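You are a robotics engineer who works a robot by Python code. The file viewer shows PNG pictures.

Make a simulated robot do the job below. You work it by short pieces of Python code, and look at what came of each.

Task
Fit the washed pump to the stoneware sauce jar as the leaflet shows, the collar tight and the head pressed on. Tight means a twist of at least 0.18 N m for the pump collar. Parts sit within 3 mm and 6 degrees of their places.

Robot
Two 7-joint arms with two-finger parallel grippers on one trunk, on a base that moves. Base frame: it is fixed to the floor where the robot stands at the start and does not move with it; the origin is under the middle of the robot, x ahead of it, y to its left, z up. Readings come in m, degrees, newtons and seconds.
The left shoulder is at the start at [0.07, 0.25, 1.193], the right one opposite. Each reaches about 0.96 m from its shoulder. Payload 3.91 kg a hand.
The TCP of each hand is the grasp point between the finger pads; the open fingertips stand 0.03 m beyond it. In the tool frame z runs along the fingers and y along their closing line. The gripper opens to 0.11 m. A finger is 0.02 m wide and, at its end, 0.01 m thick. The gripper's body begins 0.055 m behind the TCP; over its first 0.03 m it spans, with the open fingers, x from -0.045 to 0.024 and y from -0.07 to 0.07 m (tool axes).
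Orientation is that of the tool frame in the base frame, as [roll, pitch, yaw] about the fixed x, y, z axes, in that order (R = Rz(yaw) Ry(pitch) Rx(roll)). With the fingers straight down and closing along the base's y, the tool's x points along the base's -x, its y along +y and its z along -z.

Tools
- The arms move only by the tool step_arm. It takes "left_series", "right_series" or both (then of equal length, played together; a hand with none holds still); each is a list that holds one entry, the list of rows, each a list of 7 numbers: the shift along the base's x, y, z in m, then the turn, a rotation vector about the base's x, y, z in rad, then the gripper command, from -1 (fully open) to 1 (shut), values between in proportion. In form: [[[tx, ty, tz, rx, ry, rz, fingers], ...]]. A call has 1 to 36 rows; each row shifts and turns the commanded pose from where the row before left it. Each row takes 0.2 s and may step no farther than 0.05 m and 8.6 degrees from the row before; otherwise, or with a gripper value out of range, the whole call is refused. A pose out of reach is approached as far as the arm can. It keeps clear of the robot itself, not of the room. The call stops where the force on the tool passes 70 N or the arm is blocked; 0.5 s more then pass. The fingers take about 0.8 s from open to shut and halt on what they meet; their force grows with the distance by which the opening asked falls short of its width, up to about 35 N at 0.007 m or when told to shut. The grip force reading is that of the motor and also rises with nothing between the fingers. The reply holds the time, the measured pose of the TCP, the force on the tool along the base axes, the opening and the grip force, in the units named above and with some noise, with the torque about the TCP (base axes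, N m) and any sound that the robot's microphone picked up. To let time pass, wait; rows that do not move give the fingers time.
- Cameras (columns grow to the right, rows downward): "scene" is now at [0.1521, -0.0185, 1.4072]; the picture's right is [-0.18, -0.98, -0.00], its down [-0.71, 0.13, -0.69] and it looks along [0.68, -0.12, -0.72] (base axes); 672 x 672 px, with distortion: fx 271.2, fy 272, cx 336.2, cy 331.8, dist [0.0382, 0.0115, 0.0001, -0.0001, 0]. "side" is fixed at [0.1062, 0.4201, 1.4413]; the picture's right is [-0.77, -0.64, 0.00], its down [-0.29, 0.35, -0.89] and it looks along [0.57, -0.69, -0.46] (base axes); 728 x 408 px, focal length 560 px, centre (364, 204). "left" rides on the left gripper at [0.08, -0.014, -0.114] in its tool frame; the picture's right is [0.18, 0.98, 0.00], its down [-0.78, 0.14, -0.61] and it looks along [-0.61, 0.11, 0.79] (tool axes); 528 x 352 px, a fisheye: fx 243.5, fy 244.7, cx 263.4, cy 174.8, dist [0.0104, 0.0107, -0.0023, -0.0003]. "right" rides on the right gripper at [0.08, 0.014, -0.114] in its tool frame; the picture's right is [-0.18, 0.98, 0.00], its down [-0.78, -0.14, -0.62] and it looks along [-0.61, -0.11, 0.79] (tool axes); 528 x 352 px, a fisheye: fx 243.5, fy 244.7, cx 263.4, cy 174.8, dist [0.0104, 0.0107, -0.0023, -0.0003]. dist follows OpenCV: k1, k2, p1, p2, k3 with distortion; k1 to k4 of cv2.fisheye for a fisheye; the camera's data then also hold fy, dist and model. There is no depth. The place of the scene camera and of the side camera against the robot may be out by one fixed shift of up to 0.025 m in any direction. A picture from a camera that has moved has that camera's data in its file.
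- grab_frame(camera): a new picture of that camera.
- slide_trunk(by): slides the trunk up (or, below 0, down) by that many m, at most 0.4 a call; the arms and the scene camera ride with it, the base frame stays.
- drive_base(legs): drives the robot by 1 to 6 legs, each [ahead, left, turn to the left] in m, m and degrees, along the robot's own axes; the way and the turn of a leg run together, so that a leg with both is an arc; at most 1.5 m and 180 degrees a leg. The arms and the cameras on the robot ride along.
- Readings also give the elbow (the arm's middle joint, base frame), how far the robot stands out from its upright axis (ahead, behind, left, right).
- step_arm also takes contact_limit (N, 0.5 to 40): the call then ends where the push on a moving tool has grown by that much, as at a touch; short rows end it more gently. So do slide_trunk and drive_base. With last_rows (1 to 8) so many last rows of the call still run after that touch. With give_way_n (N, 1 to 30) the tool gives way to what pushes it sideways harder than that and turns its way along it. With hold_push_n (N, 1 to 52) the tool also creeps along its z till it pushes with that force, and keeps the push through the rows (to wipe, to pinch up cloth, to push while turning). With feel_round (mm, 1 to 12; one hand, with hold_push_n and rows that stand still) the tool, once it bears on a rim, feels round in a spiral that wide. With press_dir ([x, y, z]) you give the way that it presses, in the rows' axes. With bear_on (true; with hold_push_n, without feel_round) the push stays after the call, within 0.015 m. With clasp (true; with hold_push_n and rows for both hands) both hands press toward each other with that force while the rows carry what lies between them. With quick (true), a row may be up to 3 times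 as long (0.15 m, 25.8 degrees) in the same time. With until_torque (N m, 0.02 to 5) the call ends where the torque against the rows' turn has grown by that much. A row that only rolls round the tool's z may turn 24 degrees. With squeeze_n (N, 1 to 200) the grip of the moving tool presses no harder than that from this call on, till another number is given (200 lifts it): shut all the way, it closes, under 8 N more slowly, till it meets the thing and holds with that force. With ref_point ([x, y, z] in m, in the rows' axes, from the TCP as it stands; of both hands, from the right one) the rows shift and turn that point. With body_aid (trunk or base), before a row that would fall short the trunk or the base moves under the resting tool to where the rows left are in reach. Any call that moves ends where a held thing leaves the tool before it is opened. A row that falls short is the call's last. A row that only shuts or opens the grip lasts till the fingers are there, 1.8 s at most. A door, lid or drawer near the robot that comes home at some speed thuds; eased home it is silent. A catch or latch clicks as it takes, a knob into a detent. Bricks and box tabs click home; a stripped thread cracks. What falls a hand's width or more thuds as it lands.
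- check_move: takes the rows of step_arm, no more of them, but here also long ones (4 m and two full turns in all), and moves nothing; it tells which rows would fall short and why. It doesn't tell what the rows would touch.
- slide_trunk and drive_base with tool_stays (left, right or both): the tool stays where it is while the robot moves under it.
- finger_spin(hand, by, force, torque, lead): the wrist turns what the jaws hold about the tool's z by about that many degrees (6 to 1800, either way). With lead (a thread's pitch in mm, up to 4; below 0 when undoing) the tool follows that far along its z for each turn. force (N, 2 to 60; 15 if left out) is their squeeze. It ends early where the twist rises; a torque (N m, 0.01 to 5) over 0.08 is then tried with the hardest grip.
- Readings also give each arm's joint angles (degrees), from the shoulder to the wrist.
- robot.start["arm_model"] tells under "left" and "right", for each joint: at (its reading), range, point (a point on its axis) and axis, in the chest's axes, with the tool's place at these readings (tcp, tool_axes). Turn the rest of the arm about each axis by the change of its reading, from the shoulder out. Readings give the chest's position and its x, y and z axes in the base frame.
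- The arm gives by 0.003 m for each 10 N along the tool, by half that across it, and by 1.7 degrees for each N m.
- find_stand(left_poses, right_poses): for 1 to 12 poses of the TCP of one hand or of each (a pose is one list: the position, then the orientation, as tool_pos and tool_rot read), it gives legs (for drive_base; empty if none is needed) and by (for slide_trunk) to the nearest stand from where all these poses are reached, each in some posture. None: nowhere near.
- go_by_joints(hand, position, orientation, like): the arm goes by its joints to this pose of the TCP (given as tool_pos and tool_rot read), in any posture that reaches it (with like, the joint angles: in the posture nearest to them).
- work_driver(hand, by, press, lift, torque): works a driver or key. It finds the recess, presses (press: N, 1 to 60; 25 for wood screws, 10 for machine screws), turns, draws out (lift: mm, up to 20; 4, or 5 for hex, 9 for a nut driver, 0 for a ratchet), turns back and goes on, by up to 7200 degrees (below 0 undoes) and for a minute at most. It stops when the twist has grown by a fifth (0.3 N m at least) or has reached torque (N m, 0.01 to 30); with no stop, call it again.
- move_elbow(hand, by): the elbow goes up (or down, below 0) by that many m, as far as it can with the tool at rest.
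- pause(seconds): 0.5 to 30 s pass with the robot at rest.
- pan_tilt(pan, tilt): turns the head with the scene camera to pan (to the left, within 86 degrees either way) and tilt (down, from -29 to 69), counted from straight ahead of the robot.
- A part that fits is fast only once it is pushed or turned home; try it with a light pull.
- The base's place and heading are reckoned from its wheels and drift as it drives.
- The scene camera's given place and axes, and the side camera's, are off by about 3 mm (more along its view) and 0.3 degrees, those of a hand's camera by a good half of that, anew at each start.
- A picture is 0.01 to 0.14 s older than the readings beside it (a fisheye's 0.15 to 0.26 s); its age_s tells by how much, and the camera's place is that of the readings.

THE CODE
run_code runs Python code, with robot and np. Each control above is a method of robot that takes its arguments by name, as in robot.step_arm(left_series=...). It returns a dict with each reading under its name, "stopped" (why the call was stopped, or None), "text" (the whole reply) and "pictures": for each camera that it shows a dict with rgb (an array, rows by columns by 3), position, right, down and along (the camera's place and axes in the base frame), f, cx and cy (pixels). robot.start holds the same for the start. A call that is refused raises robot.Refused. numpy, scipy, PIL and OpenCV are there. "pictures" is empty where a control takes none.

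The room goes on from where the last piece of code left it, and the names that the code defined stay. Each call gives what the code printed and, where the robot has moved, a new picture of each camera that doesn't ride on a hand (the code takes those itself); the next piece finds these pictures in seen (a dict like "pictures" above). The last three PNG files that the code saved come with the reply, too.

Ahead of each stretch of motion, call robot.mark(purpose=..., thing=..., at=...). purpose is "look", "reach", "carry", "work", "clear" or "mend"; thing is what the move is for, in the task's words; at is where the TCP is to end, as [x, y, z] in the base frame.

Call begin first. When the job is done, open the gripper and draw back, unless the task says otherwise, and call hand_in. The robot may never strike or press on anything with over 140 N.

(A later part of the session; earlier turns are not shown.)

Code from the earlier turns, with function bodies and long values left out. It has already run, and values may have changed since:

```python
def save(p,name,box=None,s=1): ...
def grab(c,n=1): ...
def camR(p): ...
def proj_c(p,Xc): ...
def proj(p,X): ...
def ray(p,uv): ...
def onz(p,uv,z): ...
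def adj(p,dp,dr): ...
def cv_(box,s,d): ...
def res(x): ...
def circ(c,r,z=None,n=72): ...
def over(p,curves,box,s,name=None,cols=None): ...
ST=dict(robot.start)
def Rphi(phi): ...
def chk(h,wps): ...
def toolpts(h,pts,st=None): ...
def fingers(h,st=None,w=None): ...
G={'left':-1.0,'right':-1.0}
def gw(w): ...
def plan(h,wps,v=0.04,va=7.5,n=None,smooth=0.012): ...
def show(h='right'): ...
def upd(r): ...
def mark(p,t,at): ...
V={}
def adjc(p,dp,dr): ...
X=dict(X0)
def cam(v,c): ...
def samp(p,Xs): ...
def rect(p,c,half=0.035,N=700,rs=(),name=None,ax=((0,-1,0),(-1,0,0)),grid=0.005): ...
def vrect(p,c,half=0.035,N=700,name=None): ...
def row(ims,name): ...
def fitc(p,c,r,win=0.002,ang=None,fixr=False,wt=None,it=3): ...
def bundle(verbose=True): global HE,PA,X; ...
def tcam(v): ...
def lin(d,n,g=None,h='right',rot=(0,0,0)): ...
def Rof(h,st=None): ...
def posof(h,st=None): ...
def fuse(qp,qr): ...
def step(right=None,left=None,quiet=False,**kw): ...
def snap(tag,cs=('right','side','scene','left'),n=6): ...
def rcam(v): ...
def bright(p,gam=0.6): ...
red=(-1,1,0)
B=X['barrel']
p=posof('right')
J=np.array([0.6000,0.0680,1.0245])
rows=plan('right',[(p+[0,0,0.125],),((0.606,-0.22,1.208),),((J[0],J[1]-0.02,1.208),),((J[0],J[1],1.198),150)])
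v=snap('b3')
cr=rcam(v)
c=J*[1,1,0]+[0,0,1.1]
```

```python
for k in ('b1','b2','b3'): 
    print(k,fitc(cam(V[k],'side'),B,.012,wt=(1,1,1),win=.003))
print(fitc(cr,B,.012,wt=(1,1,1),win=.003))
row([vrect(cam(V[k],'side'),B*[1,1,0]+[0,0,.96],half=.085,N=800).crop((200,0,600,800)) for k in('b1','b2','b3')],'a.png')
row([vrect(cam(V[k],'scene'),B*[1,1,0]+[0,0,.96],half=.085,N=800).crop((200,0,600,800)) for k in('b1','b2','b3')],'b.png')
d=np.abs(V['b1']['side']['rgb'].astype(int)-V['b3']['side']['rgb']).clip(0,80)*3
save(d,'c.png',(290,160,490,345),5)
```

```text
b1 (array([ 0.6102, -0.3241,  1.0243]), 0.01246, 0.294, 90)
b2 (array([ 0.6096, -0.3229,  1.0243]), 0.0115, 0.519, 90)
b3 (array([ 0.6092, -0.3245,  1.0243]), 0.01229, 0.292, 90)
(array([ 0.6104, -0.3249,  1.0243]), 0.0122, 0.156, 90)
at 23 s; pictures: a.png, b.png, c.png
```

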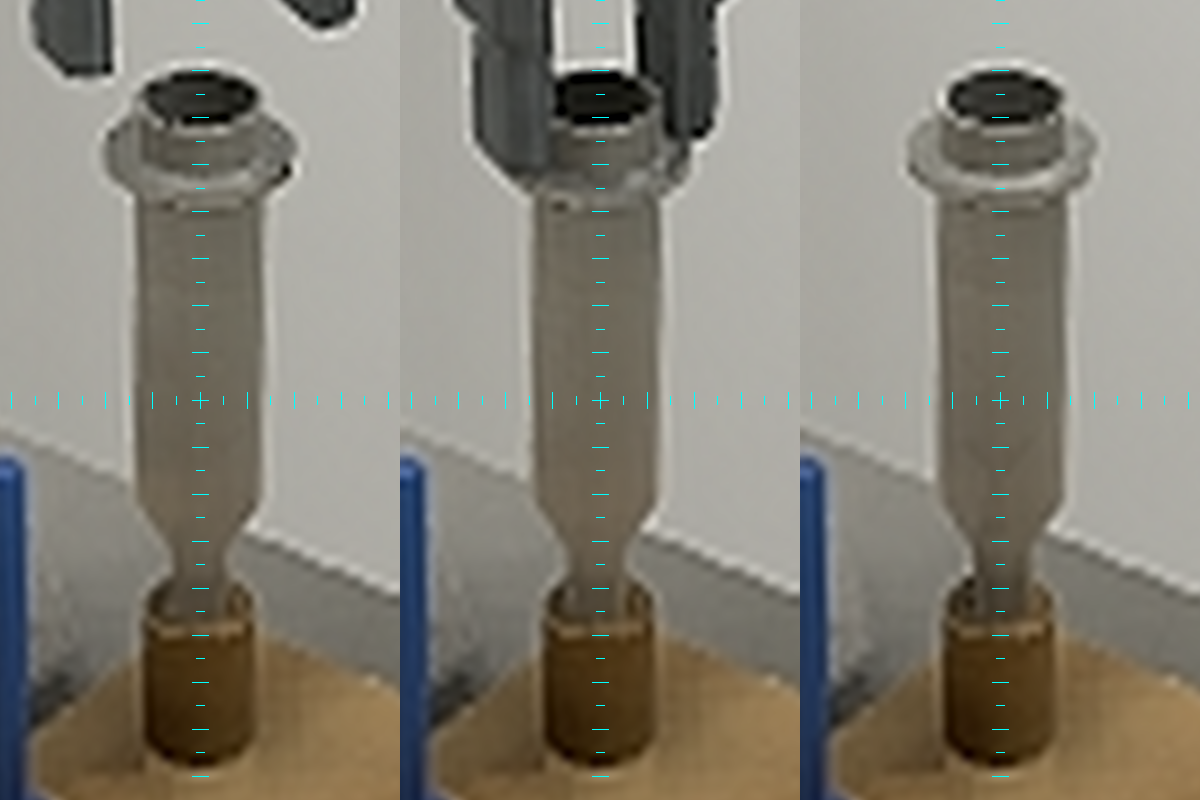

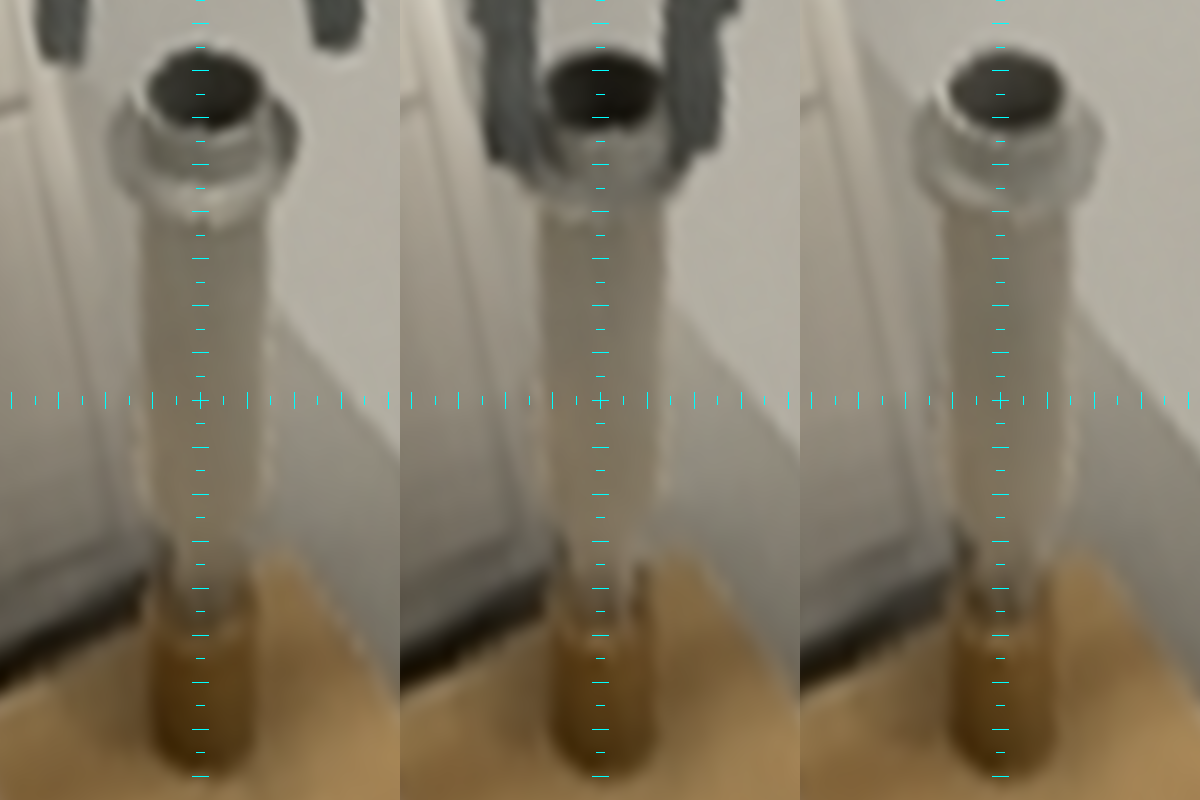

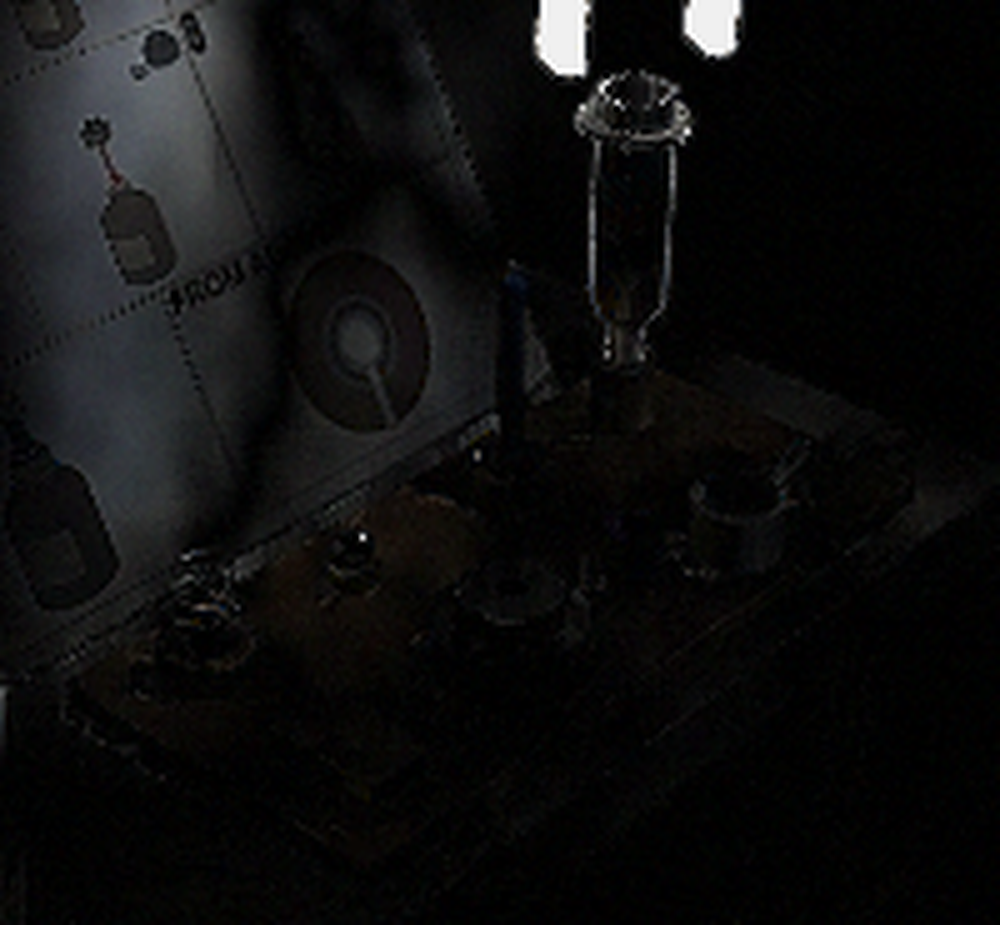

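```python
mark('mend','pump barrel',(0.6102,-0.325,1.045))
G['right']=gw(0.0167)
rows=plan('right',[((0.6102,-0.325,1.08),150,gw(0.042)),((0.6102,-0.3250,1.045),150)],v=0.025)
step(rows)
v=snap('b4',('right','side','scene')); cr=rcam(v)
print(fitc(cr,B,.012,wt=(1,1,1),win=.003))
row([rect(cr,B,rs=(.012,.0135)),vrect(cam(v,'side'),B,half=.04,N=700)],'a.png')
```

```text
t 25.1 stop: None | {'tool_pos': [0.6087, -0.3248, 1.0447], 'tool_rot': [179.7, 0.0, 149.9], 'force': [0.1, 0.1, 3.5], 'torque': [0.03, -0.06, 0.02], 'gripper_width': 0.0421, 'grip_force': 0.1, 'joint angles': [91.3, 54.2, -85.8, 97.0, -88.6, 94.8, -106.9], 'elbow': [0.3205, -0.5606, 1.2027], 'mean force': [0.07, -0.17, 0.42]}
    right joints allow a turn about the tool's z of : [280.0, -60.0]
    est [ 0.6094 -0.3249  1.0448] [179.91   0.   149.97]
(array([ 0.6108, -0.3238,  1.0243]), 0.01265, 0.148, 88)
at 25 s; pictures: scene, side, a.png
```

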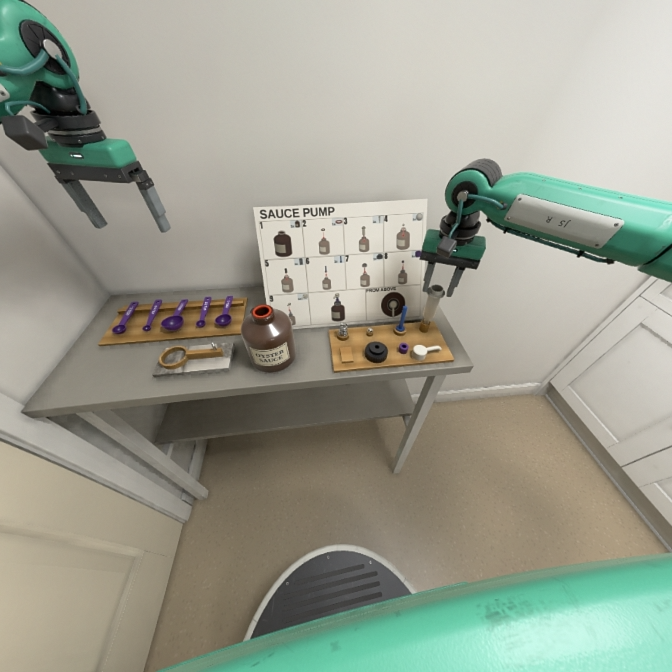

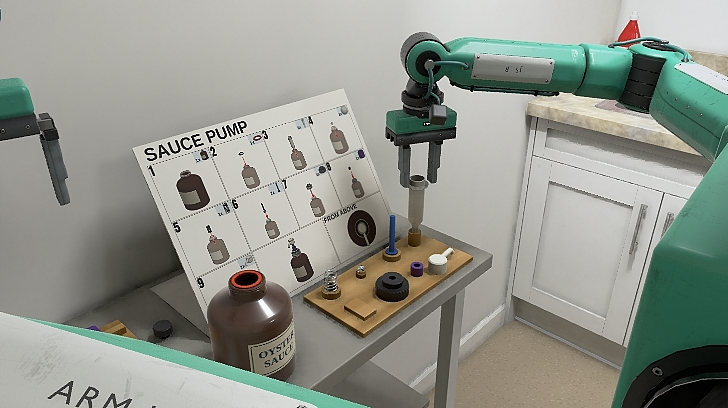

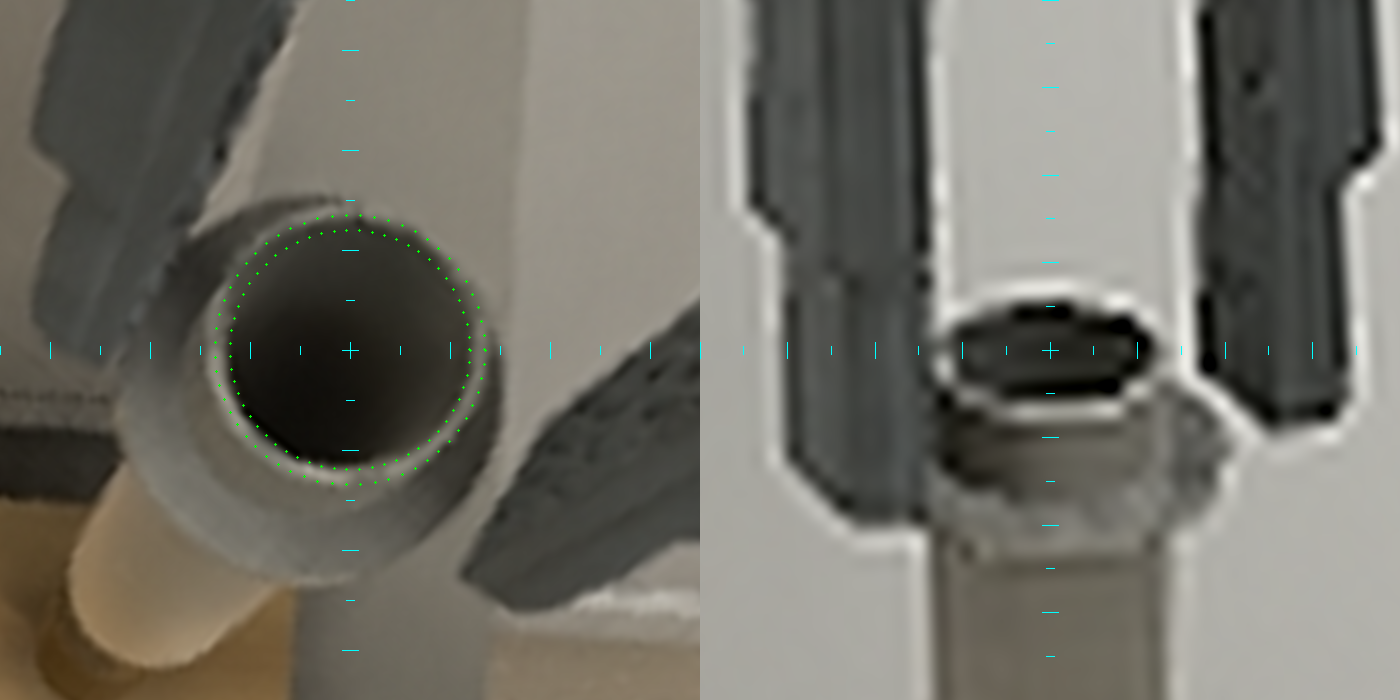

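```python
step(lin([0.001,0.0007,0.0012],1)+lin([0,0,0],1,g=1),squeeze_n=28)
mark('carry','pump barrel',(J[0],J[1],1.06))
step(lin([0,0,0.008],4),contact_limit=6)
v=snap('b5',('right','side','scene')); cr=rcam(v)
row([rect(cr,B+[0,0,.008],rs=(.012,.0135)),vrect(cam(v,'side'),B*[1,1,0]+[0,0,.96],half=.085,N=800).crop((200,0,600,800))],'a.png')
```

```text
t 26.0 stop: None | {'tool_pos': [0.6107, -0.326, 1.045], 'tool_rot': [-179.9, -0.1, 149.8], 'force': [0.0, 0.9, 1.3], 'torque': [0.01, 0.0, 0.01], 'gripper_width': 0.0267, 'grip_force': 26.2, 'joint angles': [91.4, 53.8, -85.8, 96.5, -88.6, 95.2, -107.0], 'elbow': [0.3201, -0.5602, 1.2053], 'mean force': [0.07, -0.17, 0.42]}
    right joints allow a turn about the tool's z of : [280.0, -60.0]
    est [ 0.6105 -0.3248  1.0457] [179.96  -0.03 149.93]
t 27.2 stop: None | {'tool_pos': [0.6118, -0.326, 1.0529], 'tool_rot': [-179.8, 0.0, 149.8], 'force': [0.3, 1.2, -0.6], 'torque': [0.0, 0.0, -0.02], 'gripper_width': 0.0266, 'grip_force': 26.5, 'joint angles': [92.0, 53.6, -85.4, 96.2, -88.2, 96.0, -107.0], 'elbow': [0.323, -0.5604, 1.2066], 'mean force': [0.07, -0.17, 0.42]}
    right joints allow a turn about the tool's z of : [280.0, -60.0]
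    est [ 0.6109 -0.3252  1.0535] [-179.99   -0.02  149.9 ]
at 27 s; pictures: scene, side, a.png
```

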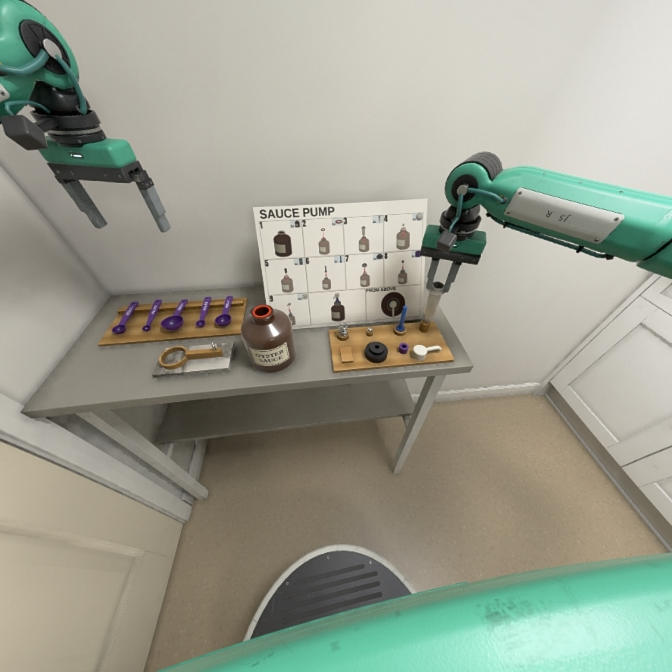

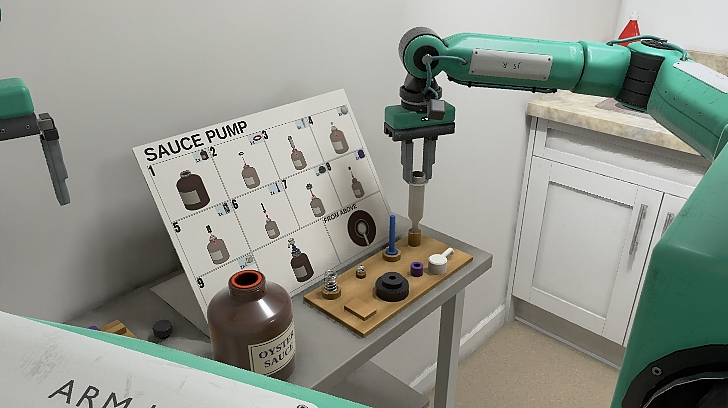

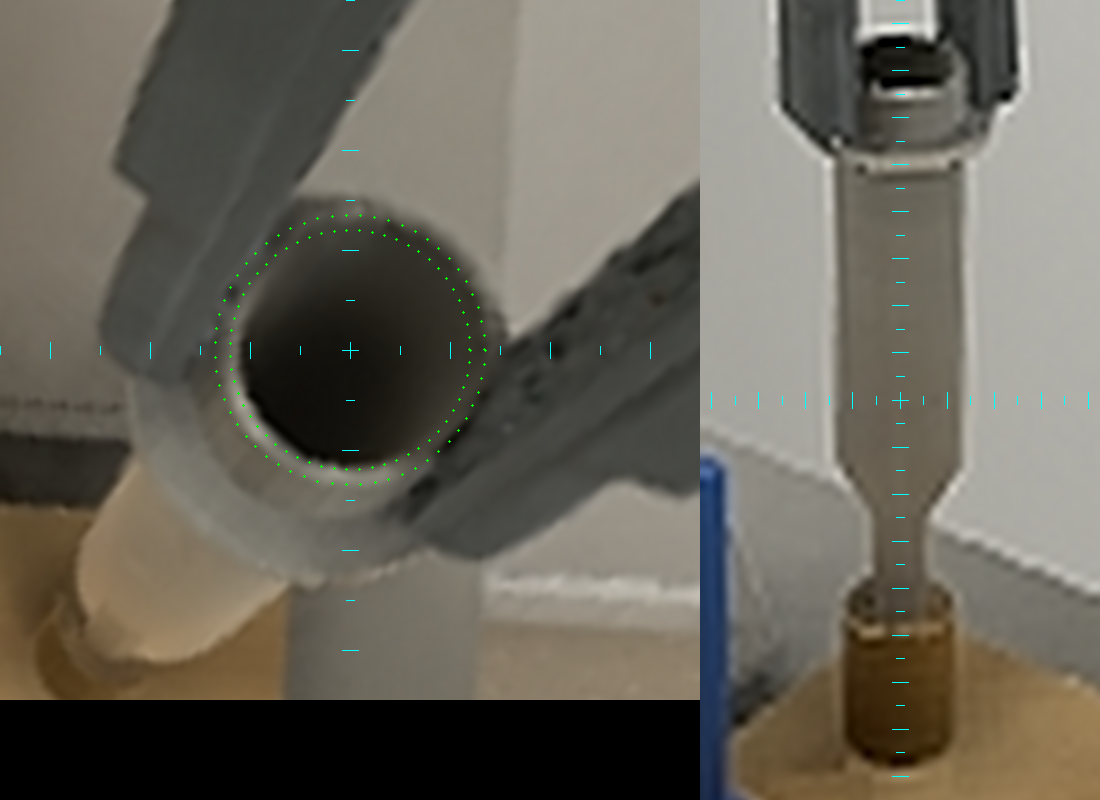

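```python
r=step(lin([0,0,0.03],6),contact_limit=6)
v=snap('b6',('side',),3)
im0=vrect(cam(v,'side'),B*[1,1,0]+[0,0,.98],half=.1,N=700).crop((200,0,500,700)); im0.save('a.png')
```

```text
t 28.8 stop: None | {'tool_pos': [0.6129, -0.3269, 1.0842], 'tool_rot': [-179.8, -0.1, 149.8], 'force': [0.3, 0.3, -1.5], 'torque': [0.04, -0.02, -0.02], 'gripper_width': 0.0266, 'grip_force': 26.8, 'joint angles': [96.3, 53.2, -86.3, 95.5, -85.4, 98.3, -107.1], 'elbow': [0.323, -0.5574, 1.2228], 'mean force': [0.07, -0.17, 0.42]}
    right joints allow a turn about the tool's z of : [280.0, -60.0]
    est [ 0.6114 -0.3256  1.0836] [-179.95   -0.04  149.88]
at 29 s; pictures: scene, side, a.png
```

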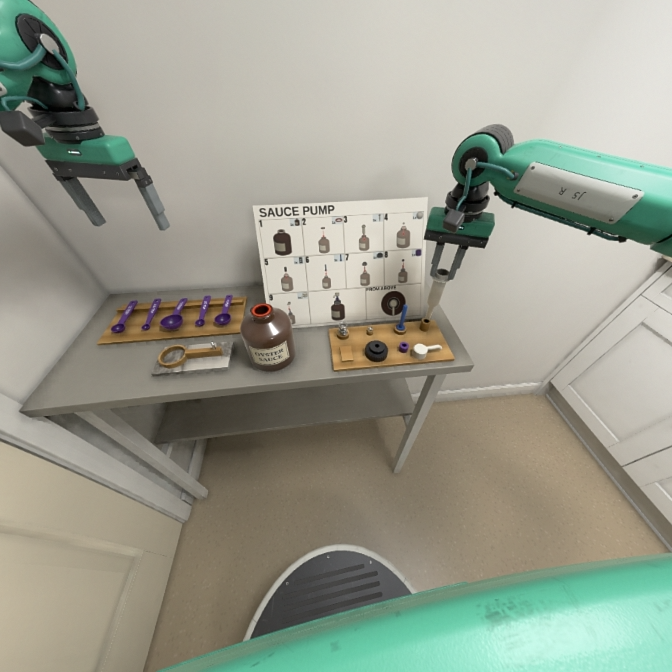

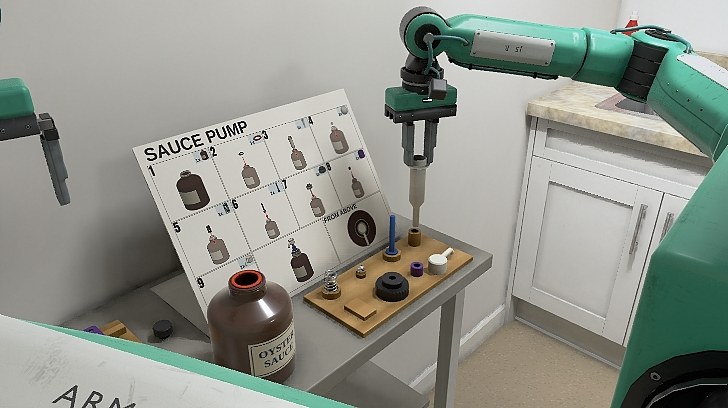

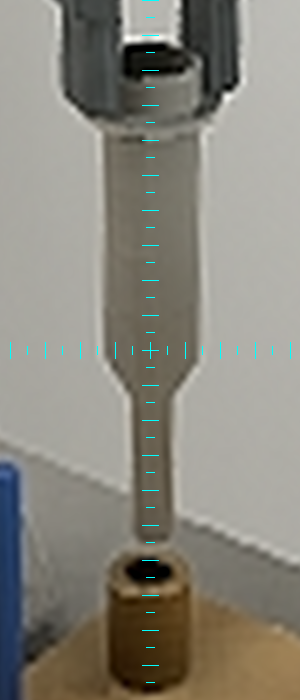

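```python
p=posof('right')
rows=plan('right',[(p+[0,0,0.085],),((0.606,-0.22,1.206),),((J[0],J[1]-0.02,1.206),),((J[0],J[1],1.195),150)],v=0.035)
step(rows)
v=snap('b7'); cr=rcam(v)
c=J*[1,1,0]+[0,0,1.1]
def tri(v,c,half,name,N=900,w=0.5,cs=('side','scene','left')):
    row([vrect(rcam(v) if k=='right' else cam(v,k),c,half=half,N=N).crop((int(N*(1-w)/2),0,int(N*(1+w)/2),N)) for k in cs],name)
tri(v,c,0.1,'a.png')
over(cr,[circ(J,.0195),circ(J,.0145)],(150,0,380,180),5,'b.png')
print(fitc(cr,J,.0195,wt=red,win=.003))
```

```text
t 33.2 stop: None | {'tool_pos': [0.5996, 0.0688, 1.1948], 'tool_rot': [-179.8, 0.0, 149.8], 'force': [0.0, -0.2, 0.0], 'torque': [-0.01, -0.04, 0.02], 'gripper_width': 0.0266, 'grip_force': 26.2, 'joint angles': [109.5, 5.3, -89.1, 73.3, -72.2, 98.1, -80.5], 'elbow': [0.4464, -0.2677, 1.3316], 'mean force': [0.07, -0.17, 0.42]}
    right joints allow a turn about the tool's z of : [280.0, -90.0]
    est [0.5998 0.0684 1.1949] [-179.96   -0.    149.96]
(array([0.6005, 0.0673, 1.0245]), 0.01957, 0.159, 88)
at 33 s; pictures: scene, side, a.png, b.png
```

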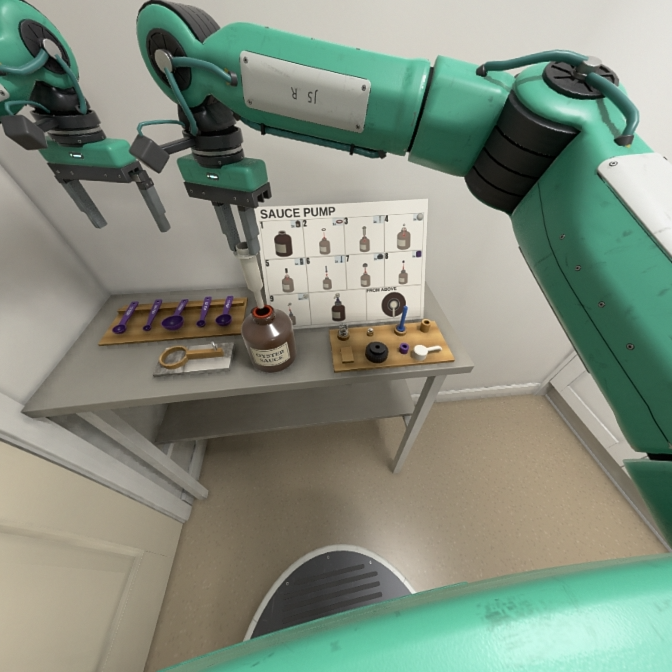

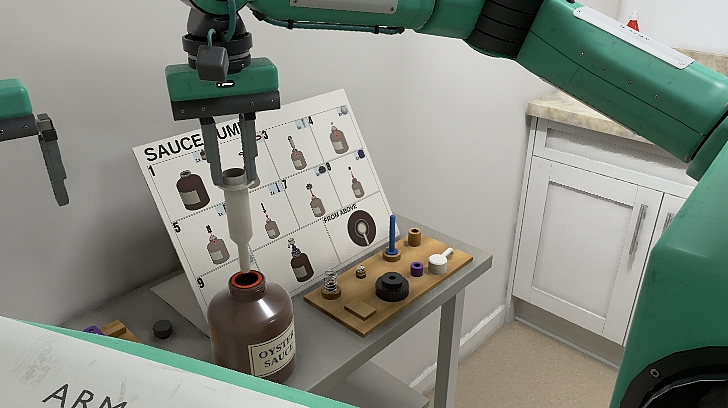

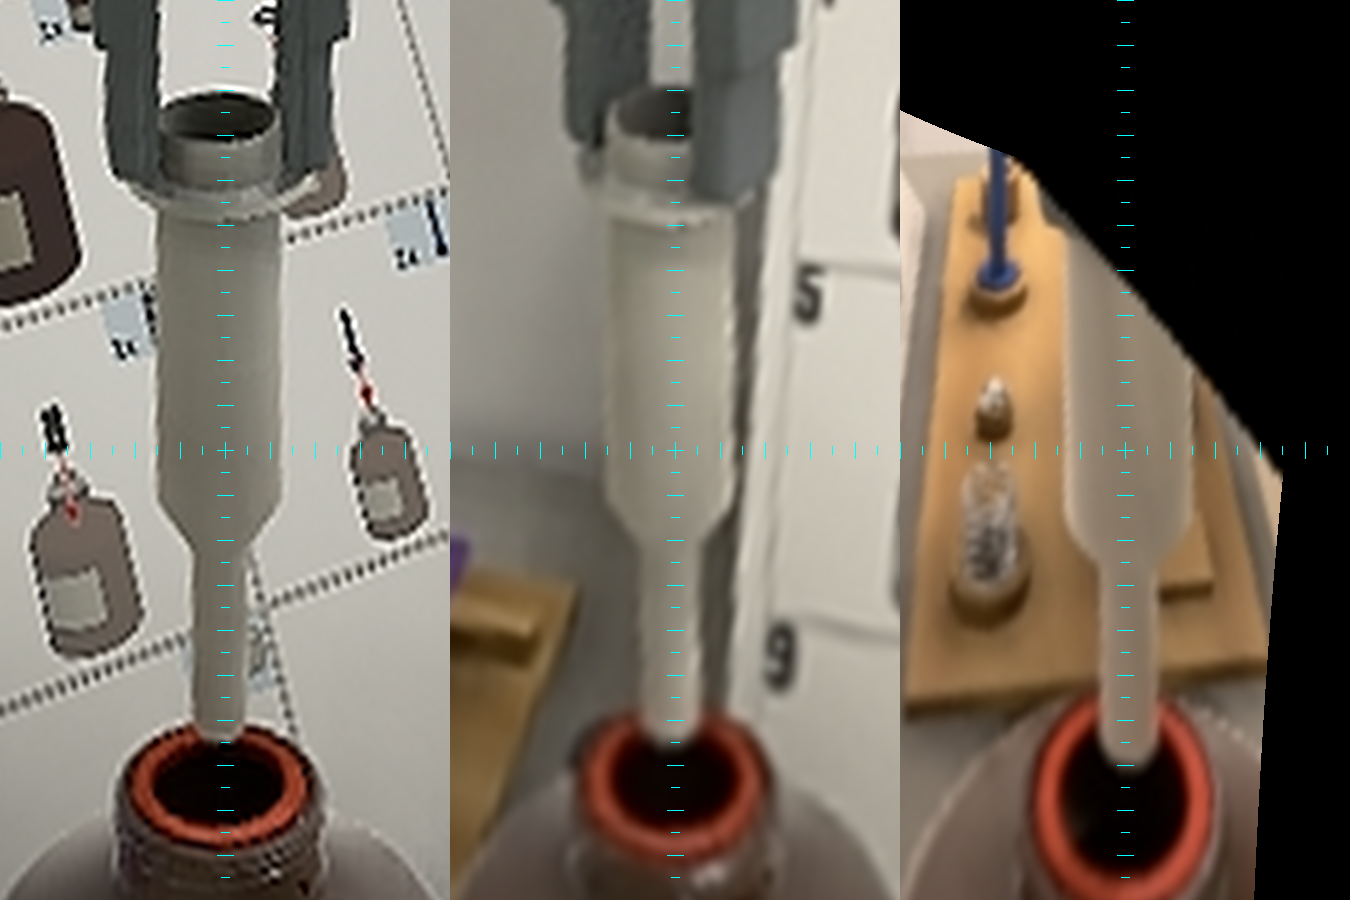

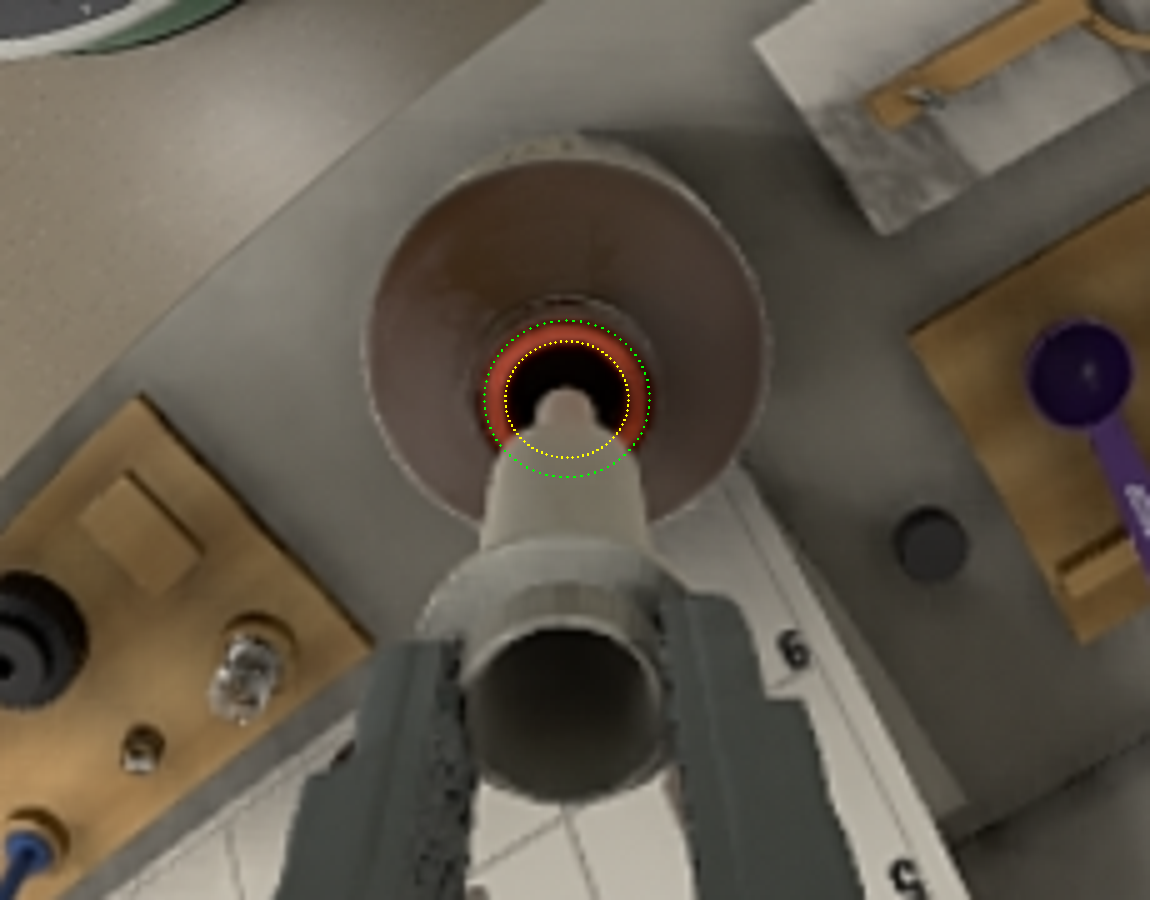

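```python
p=posof('right')
step(plan('right',[(p+[0.0004,-0.0007,-0.052],)],v=0.018))
step(lin([0,0,-0.075],15)+lin([0,0,-0.015],10),contact_limit=4)
v=snap('b8'); cr=rcam(v)
tri(v,J,0.04,'a.png',N=600,w=.8)
save(cr,'b.png',(150,20,380,200),4)
```

```text
t 34.7 stop: None | {'tool_pos': [0.6, 0.0711, 1.1431], 'tool_rot': [-179.7, 0.0, 149.8], 'force': [0.7, -0.4, 0.1], 'torque': [0.02, 0.03, -0.02], 'gripper_width': 0.0266, 'grip_force': 26.9, 'joint angles': [105.7, 6.2, -91.1, 76.7, -75.0, 94.2, -79.0], 'elbow': [0.4531, -0.2767, 1.3061], 'mean force': [0.07, -0.17, 0.42]}
    right joints allow a turn about the tool's z of : [280.0, -90.0]
    est [0.6001 0.069  1.143 ] [-179.91   -0.    149.93]
t 36.1 stop: stopped in row 5 (right hand): the force on the tool changed by as much as was asked; the commanded pose now lies on the row's line, as far along as the tool got | {'tool_pos': [0.6004, 0.0687, 1.1311], 'tool_rot': [-179.8, 0.0, 149.8], 'force': [-0.2, -0.3, -0.1], 'torque': [0.0, 0.02, -0.04], 'gripper_width': 0.0266, 'grip_force': 27.0, 'joint angles': [104.7, 6.6, -91.6, 77.7, -75.9, 93.3, -78.6], 'elbow': [0.4603, -0.2778, 1.2983], 'mean force': [0.07, -0.17, 0.42]}
    right joints allow a turn about the tool's z of : [280.0, -90.0]
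    stopped in row 5 (right hand) : the force on the tool changed by as much as was asked; the commanded pose now lies on the row's line, as far along as the tool got
    est [0.6004 0.0687 1.1311] [-179.87   -0.    149.88]
at 36 s; pictures: scene, side, a.png, b.png
```

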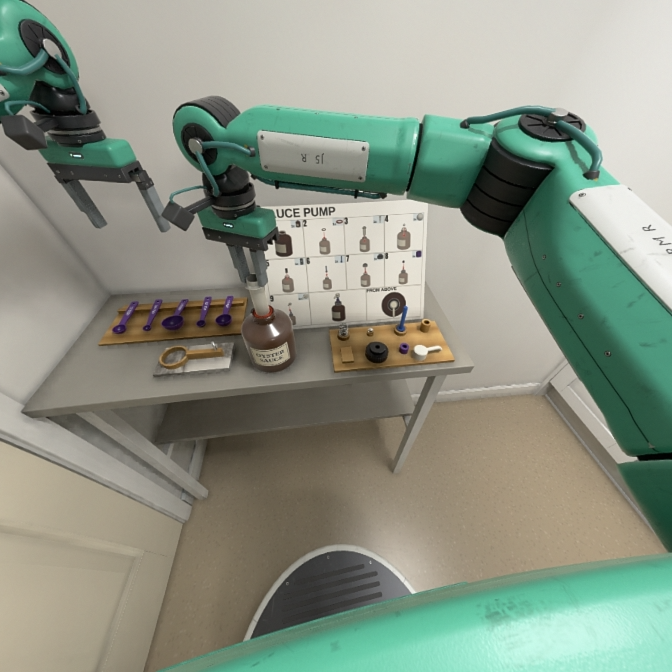

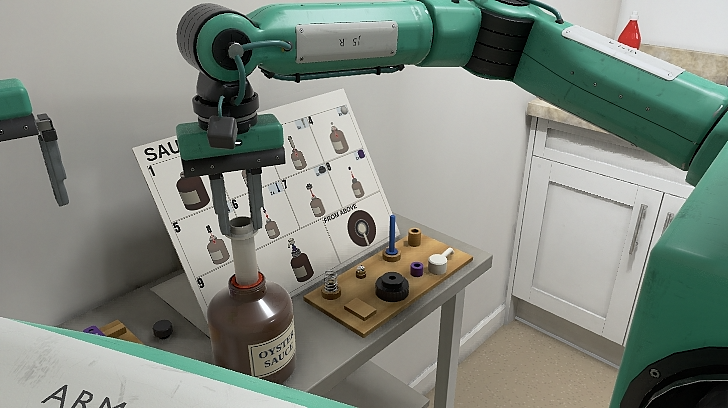

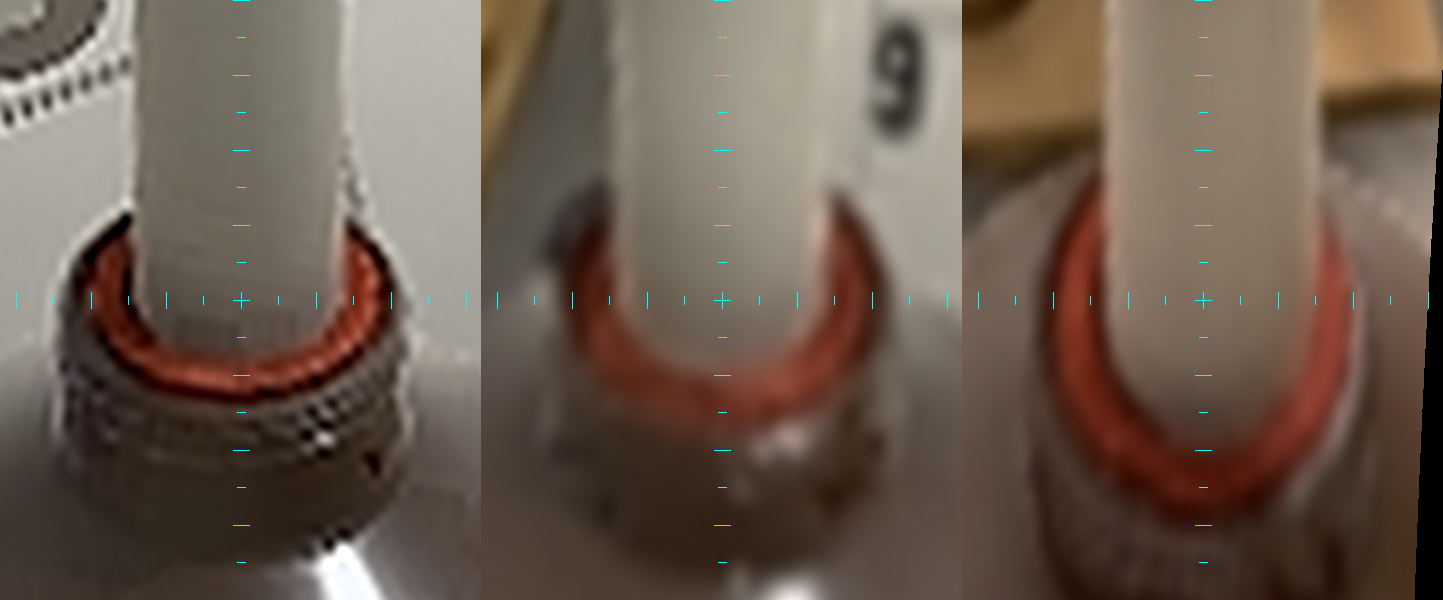

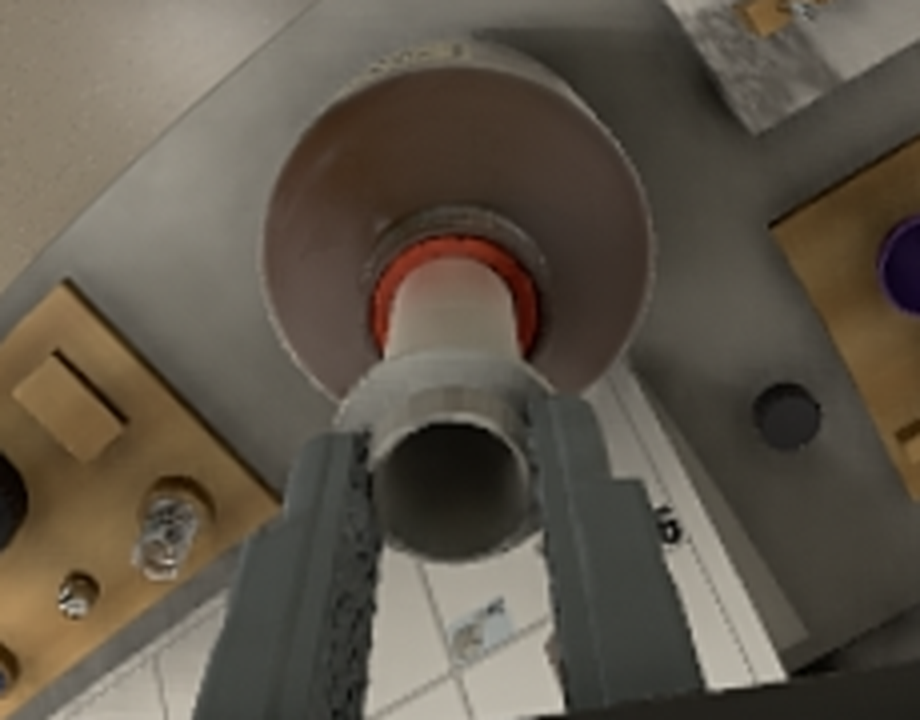

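```python
tri(v,J+[0,0,.035],0.06,'a.png',N=1000,w=.5)
tri(V['b7'],J+[0,0,.035],0.06,'b.png',N=1000,w=.5)
row([over(tcam(V[k]),[circ((0,0,.1035),.0138),circ((0,0,.0205),.0138)],(200,60,330,180),5) for k in('b7','b8')],'c.png')
```

```text
at 36 s; pictures: a.png, b.png, c.png
```

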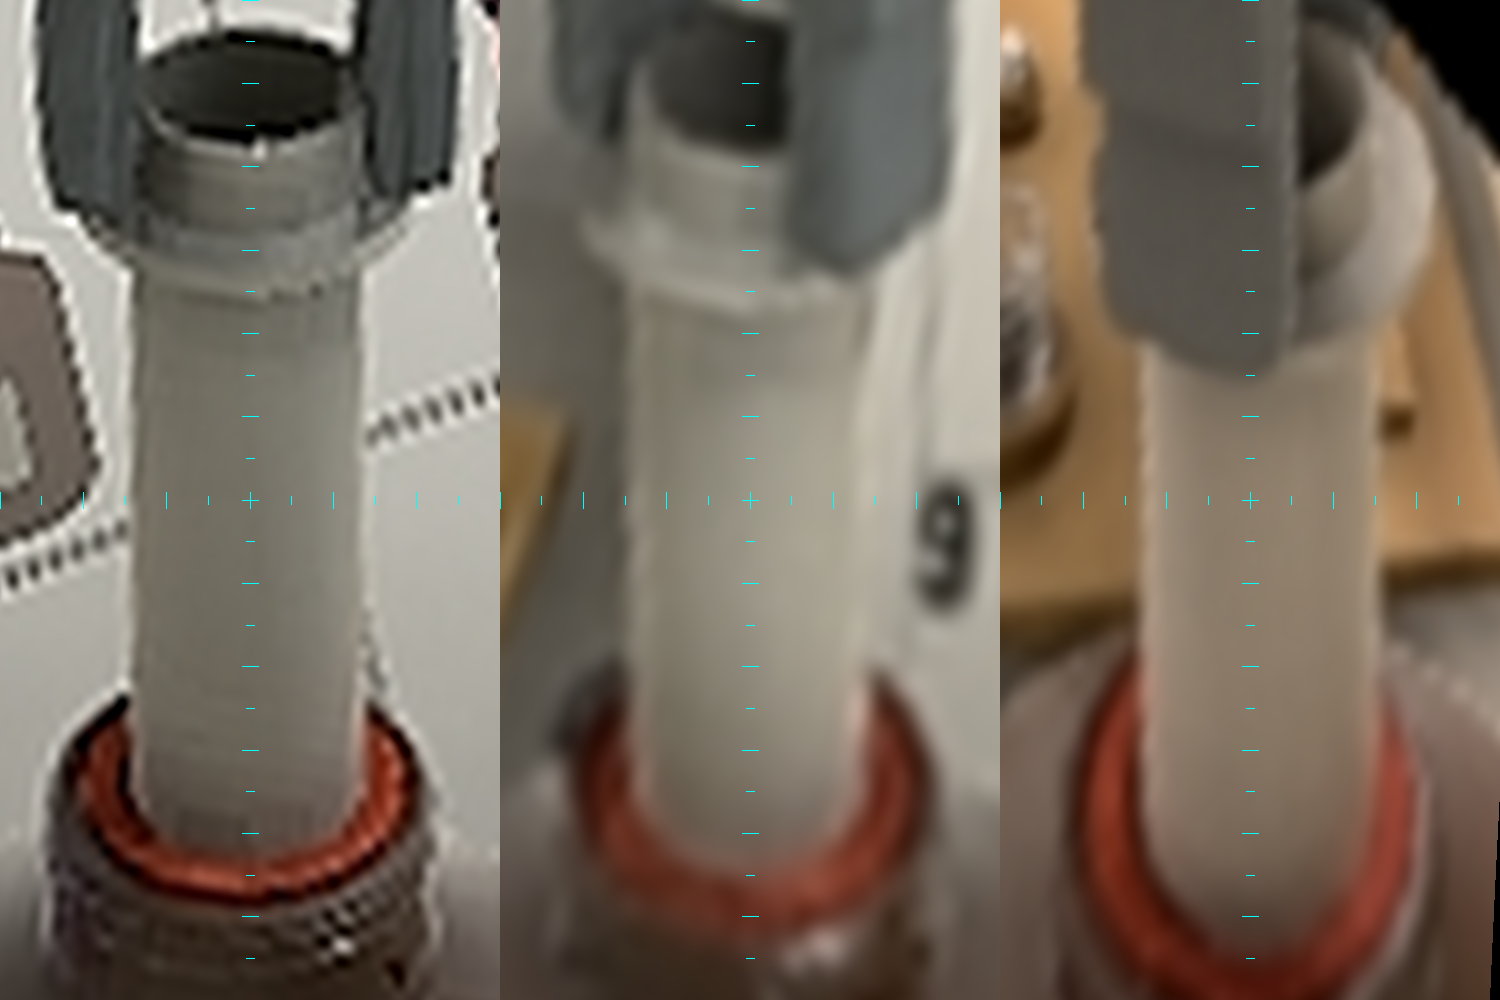

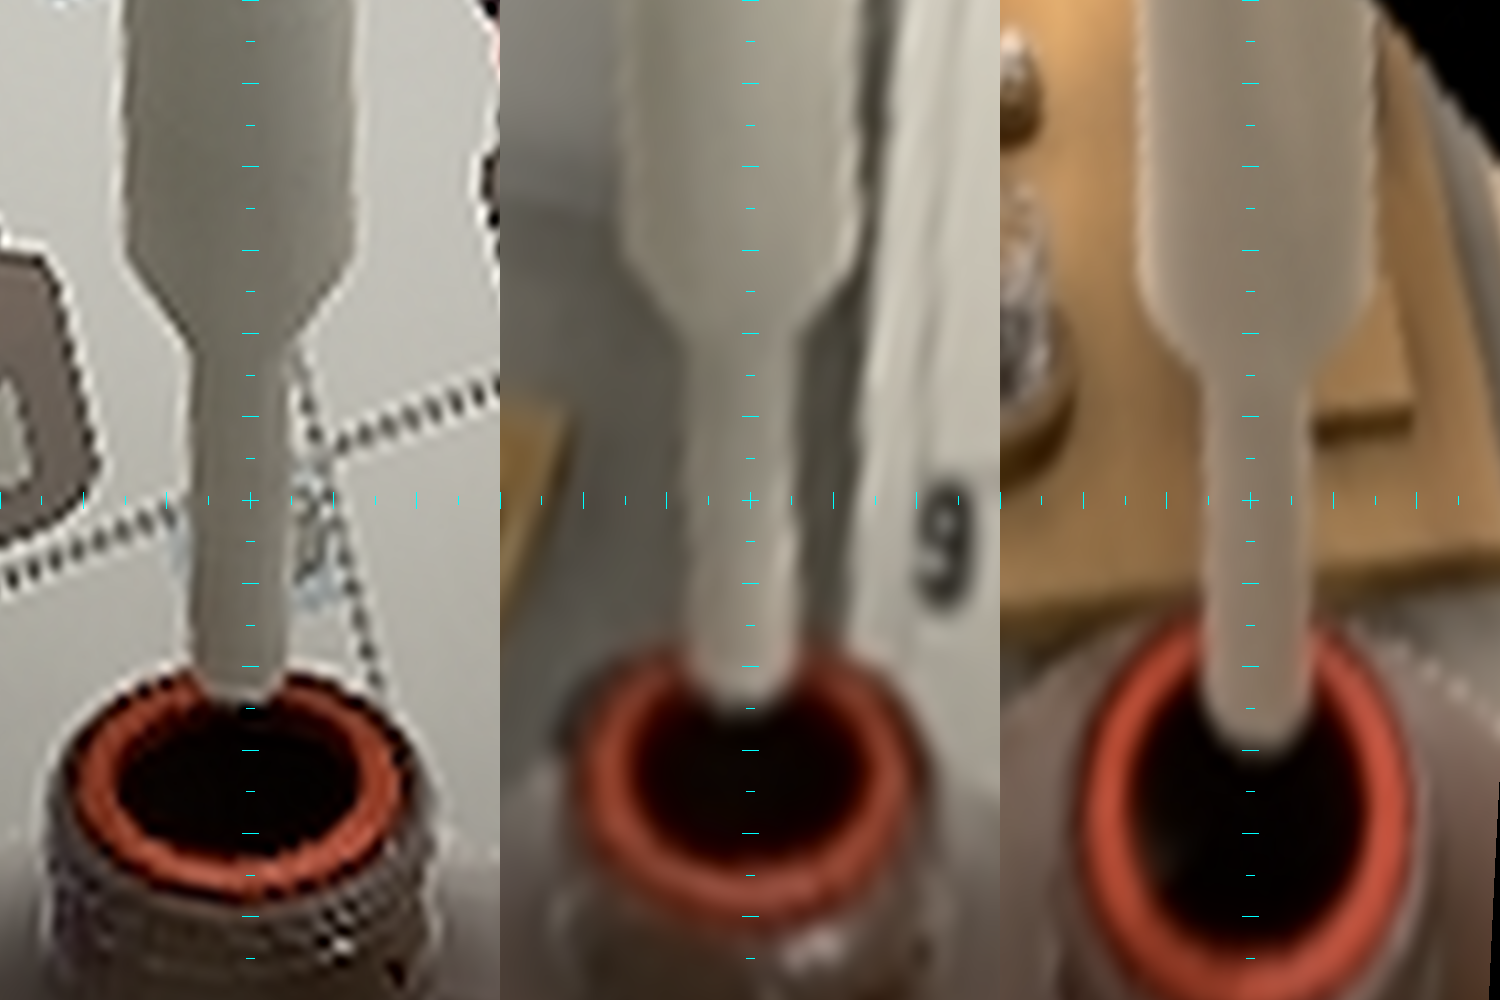

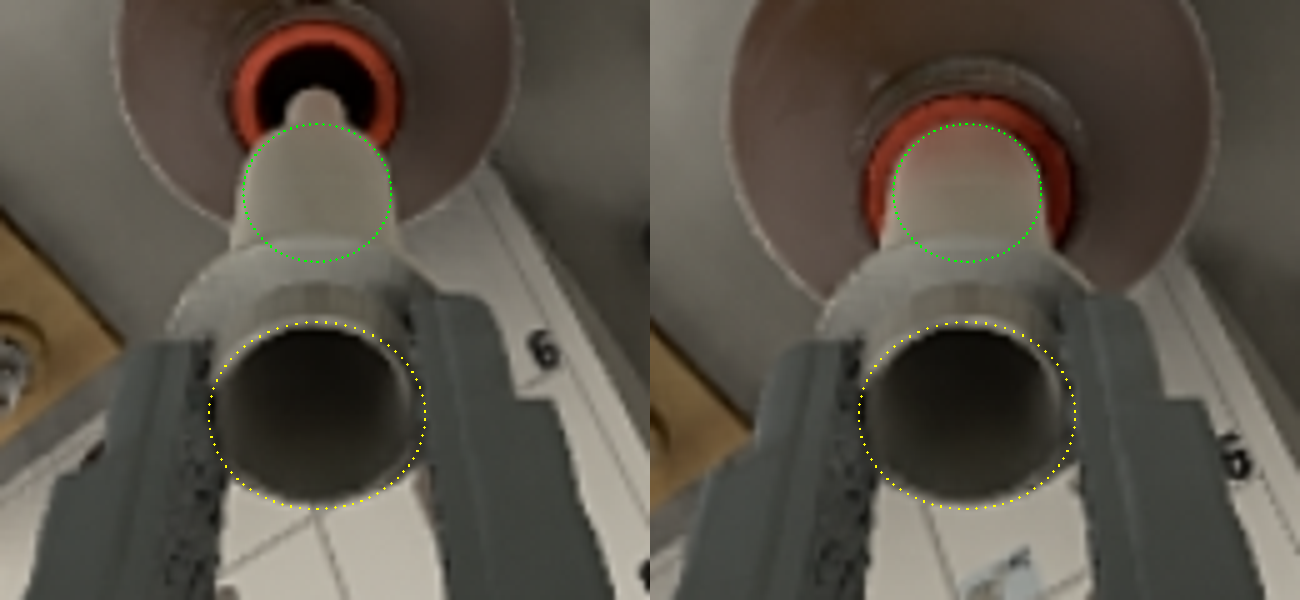

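```python
step(lin([0.0013,0,-0.001],1)+lin([0,0,-0.065],13)+lin([0,0,-0.012],10),contact_limit=5)
v=snap('b9'); cr=rcam(v)
tri(v,J,0.04,'a.png',N=600,w=.8)
save(cr,'b.png',(150,20,380,200),4)
```

```text
t 40.8 stop: stopped in row 21 (right hand): the force on the tool changed by as much as was asked; the commanded pose now lies on the row's line, as far along as the tool got | {'tool_pos': [0.6011, 0.0677, 1.0604], 'tool_rot': [-179.8, 0.0, 149.8], 'force': [0.0, 0.5, 0.6], 'torque': [0.0, 0.01, 0.0], 'gripper_width': 0.0266, 'grip_force': 25.8, 'joint angles': [99.5, 7.1, -94.6, 79.9, -80.2, 88.4, -77.6], 'elbow': [0.4635, -0.2815, 1.2612], 'mean force': [0.07, -0.17, 0.42]}
    right joints allow a turn about the tool's z of : [270.0, -90.0]
    stopped in row 21 (right hand) : the force on the tool changed by as much as was asked; the commanded pose now lies on the row's line, as far along as the tool got
    est [0.6011 0.0677 1.0604] [-179.84   -0.    149.84]
at 41 s; pictures: scene, side, a.png, b.png
```

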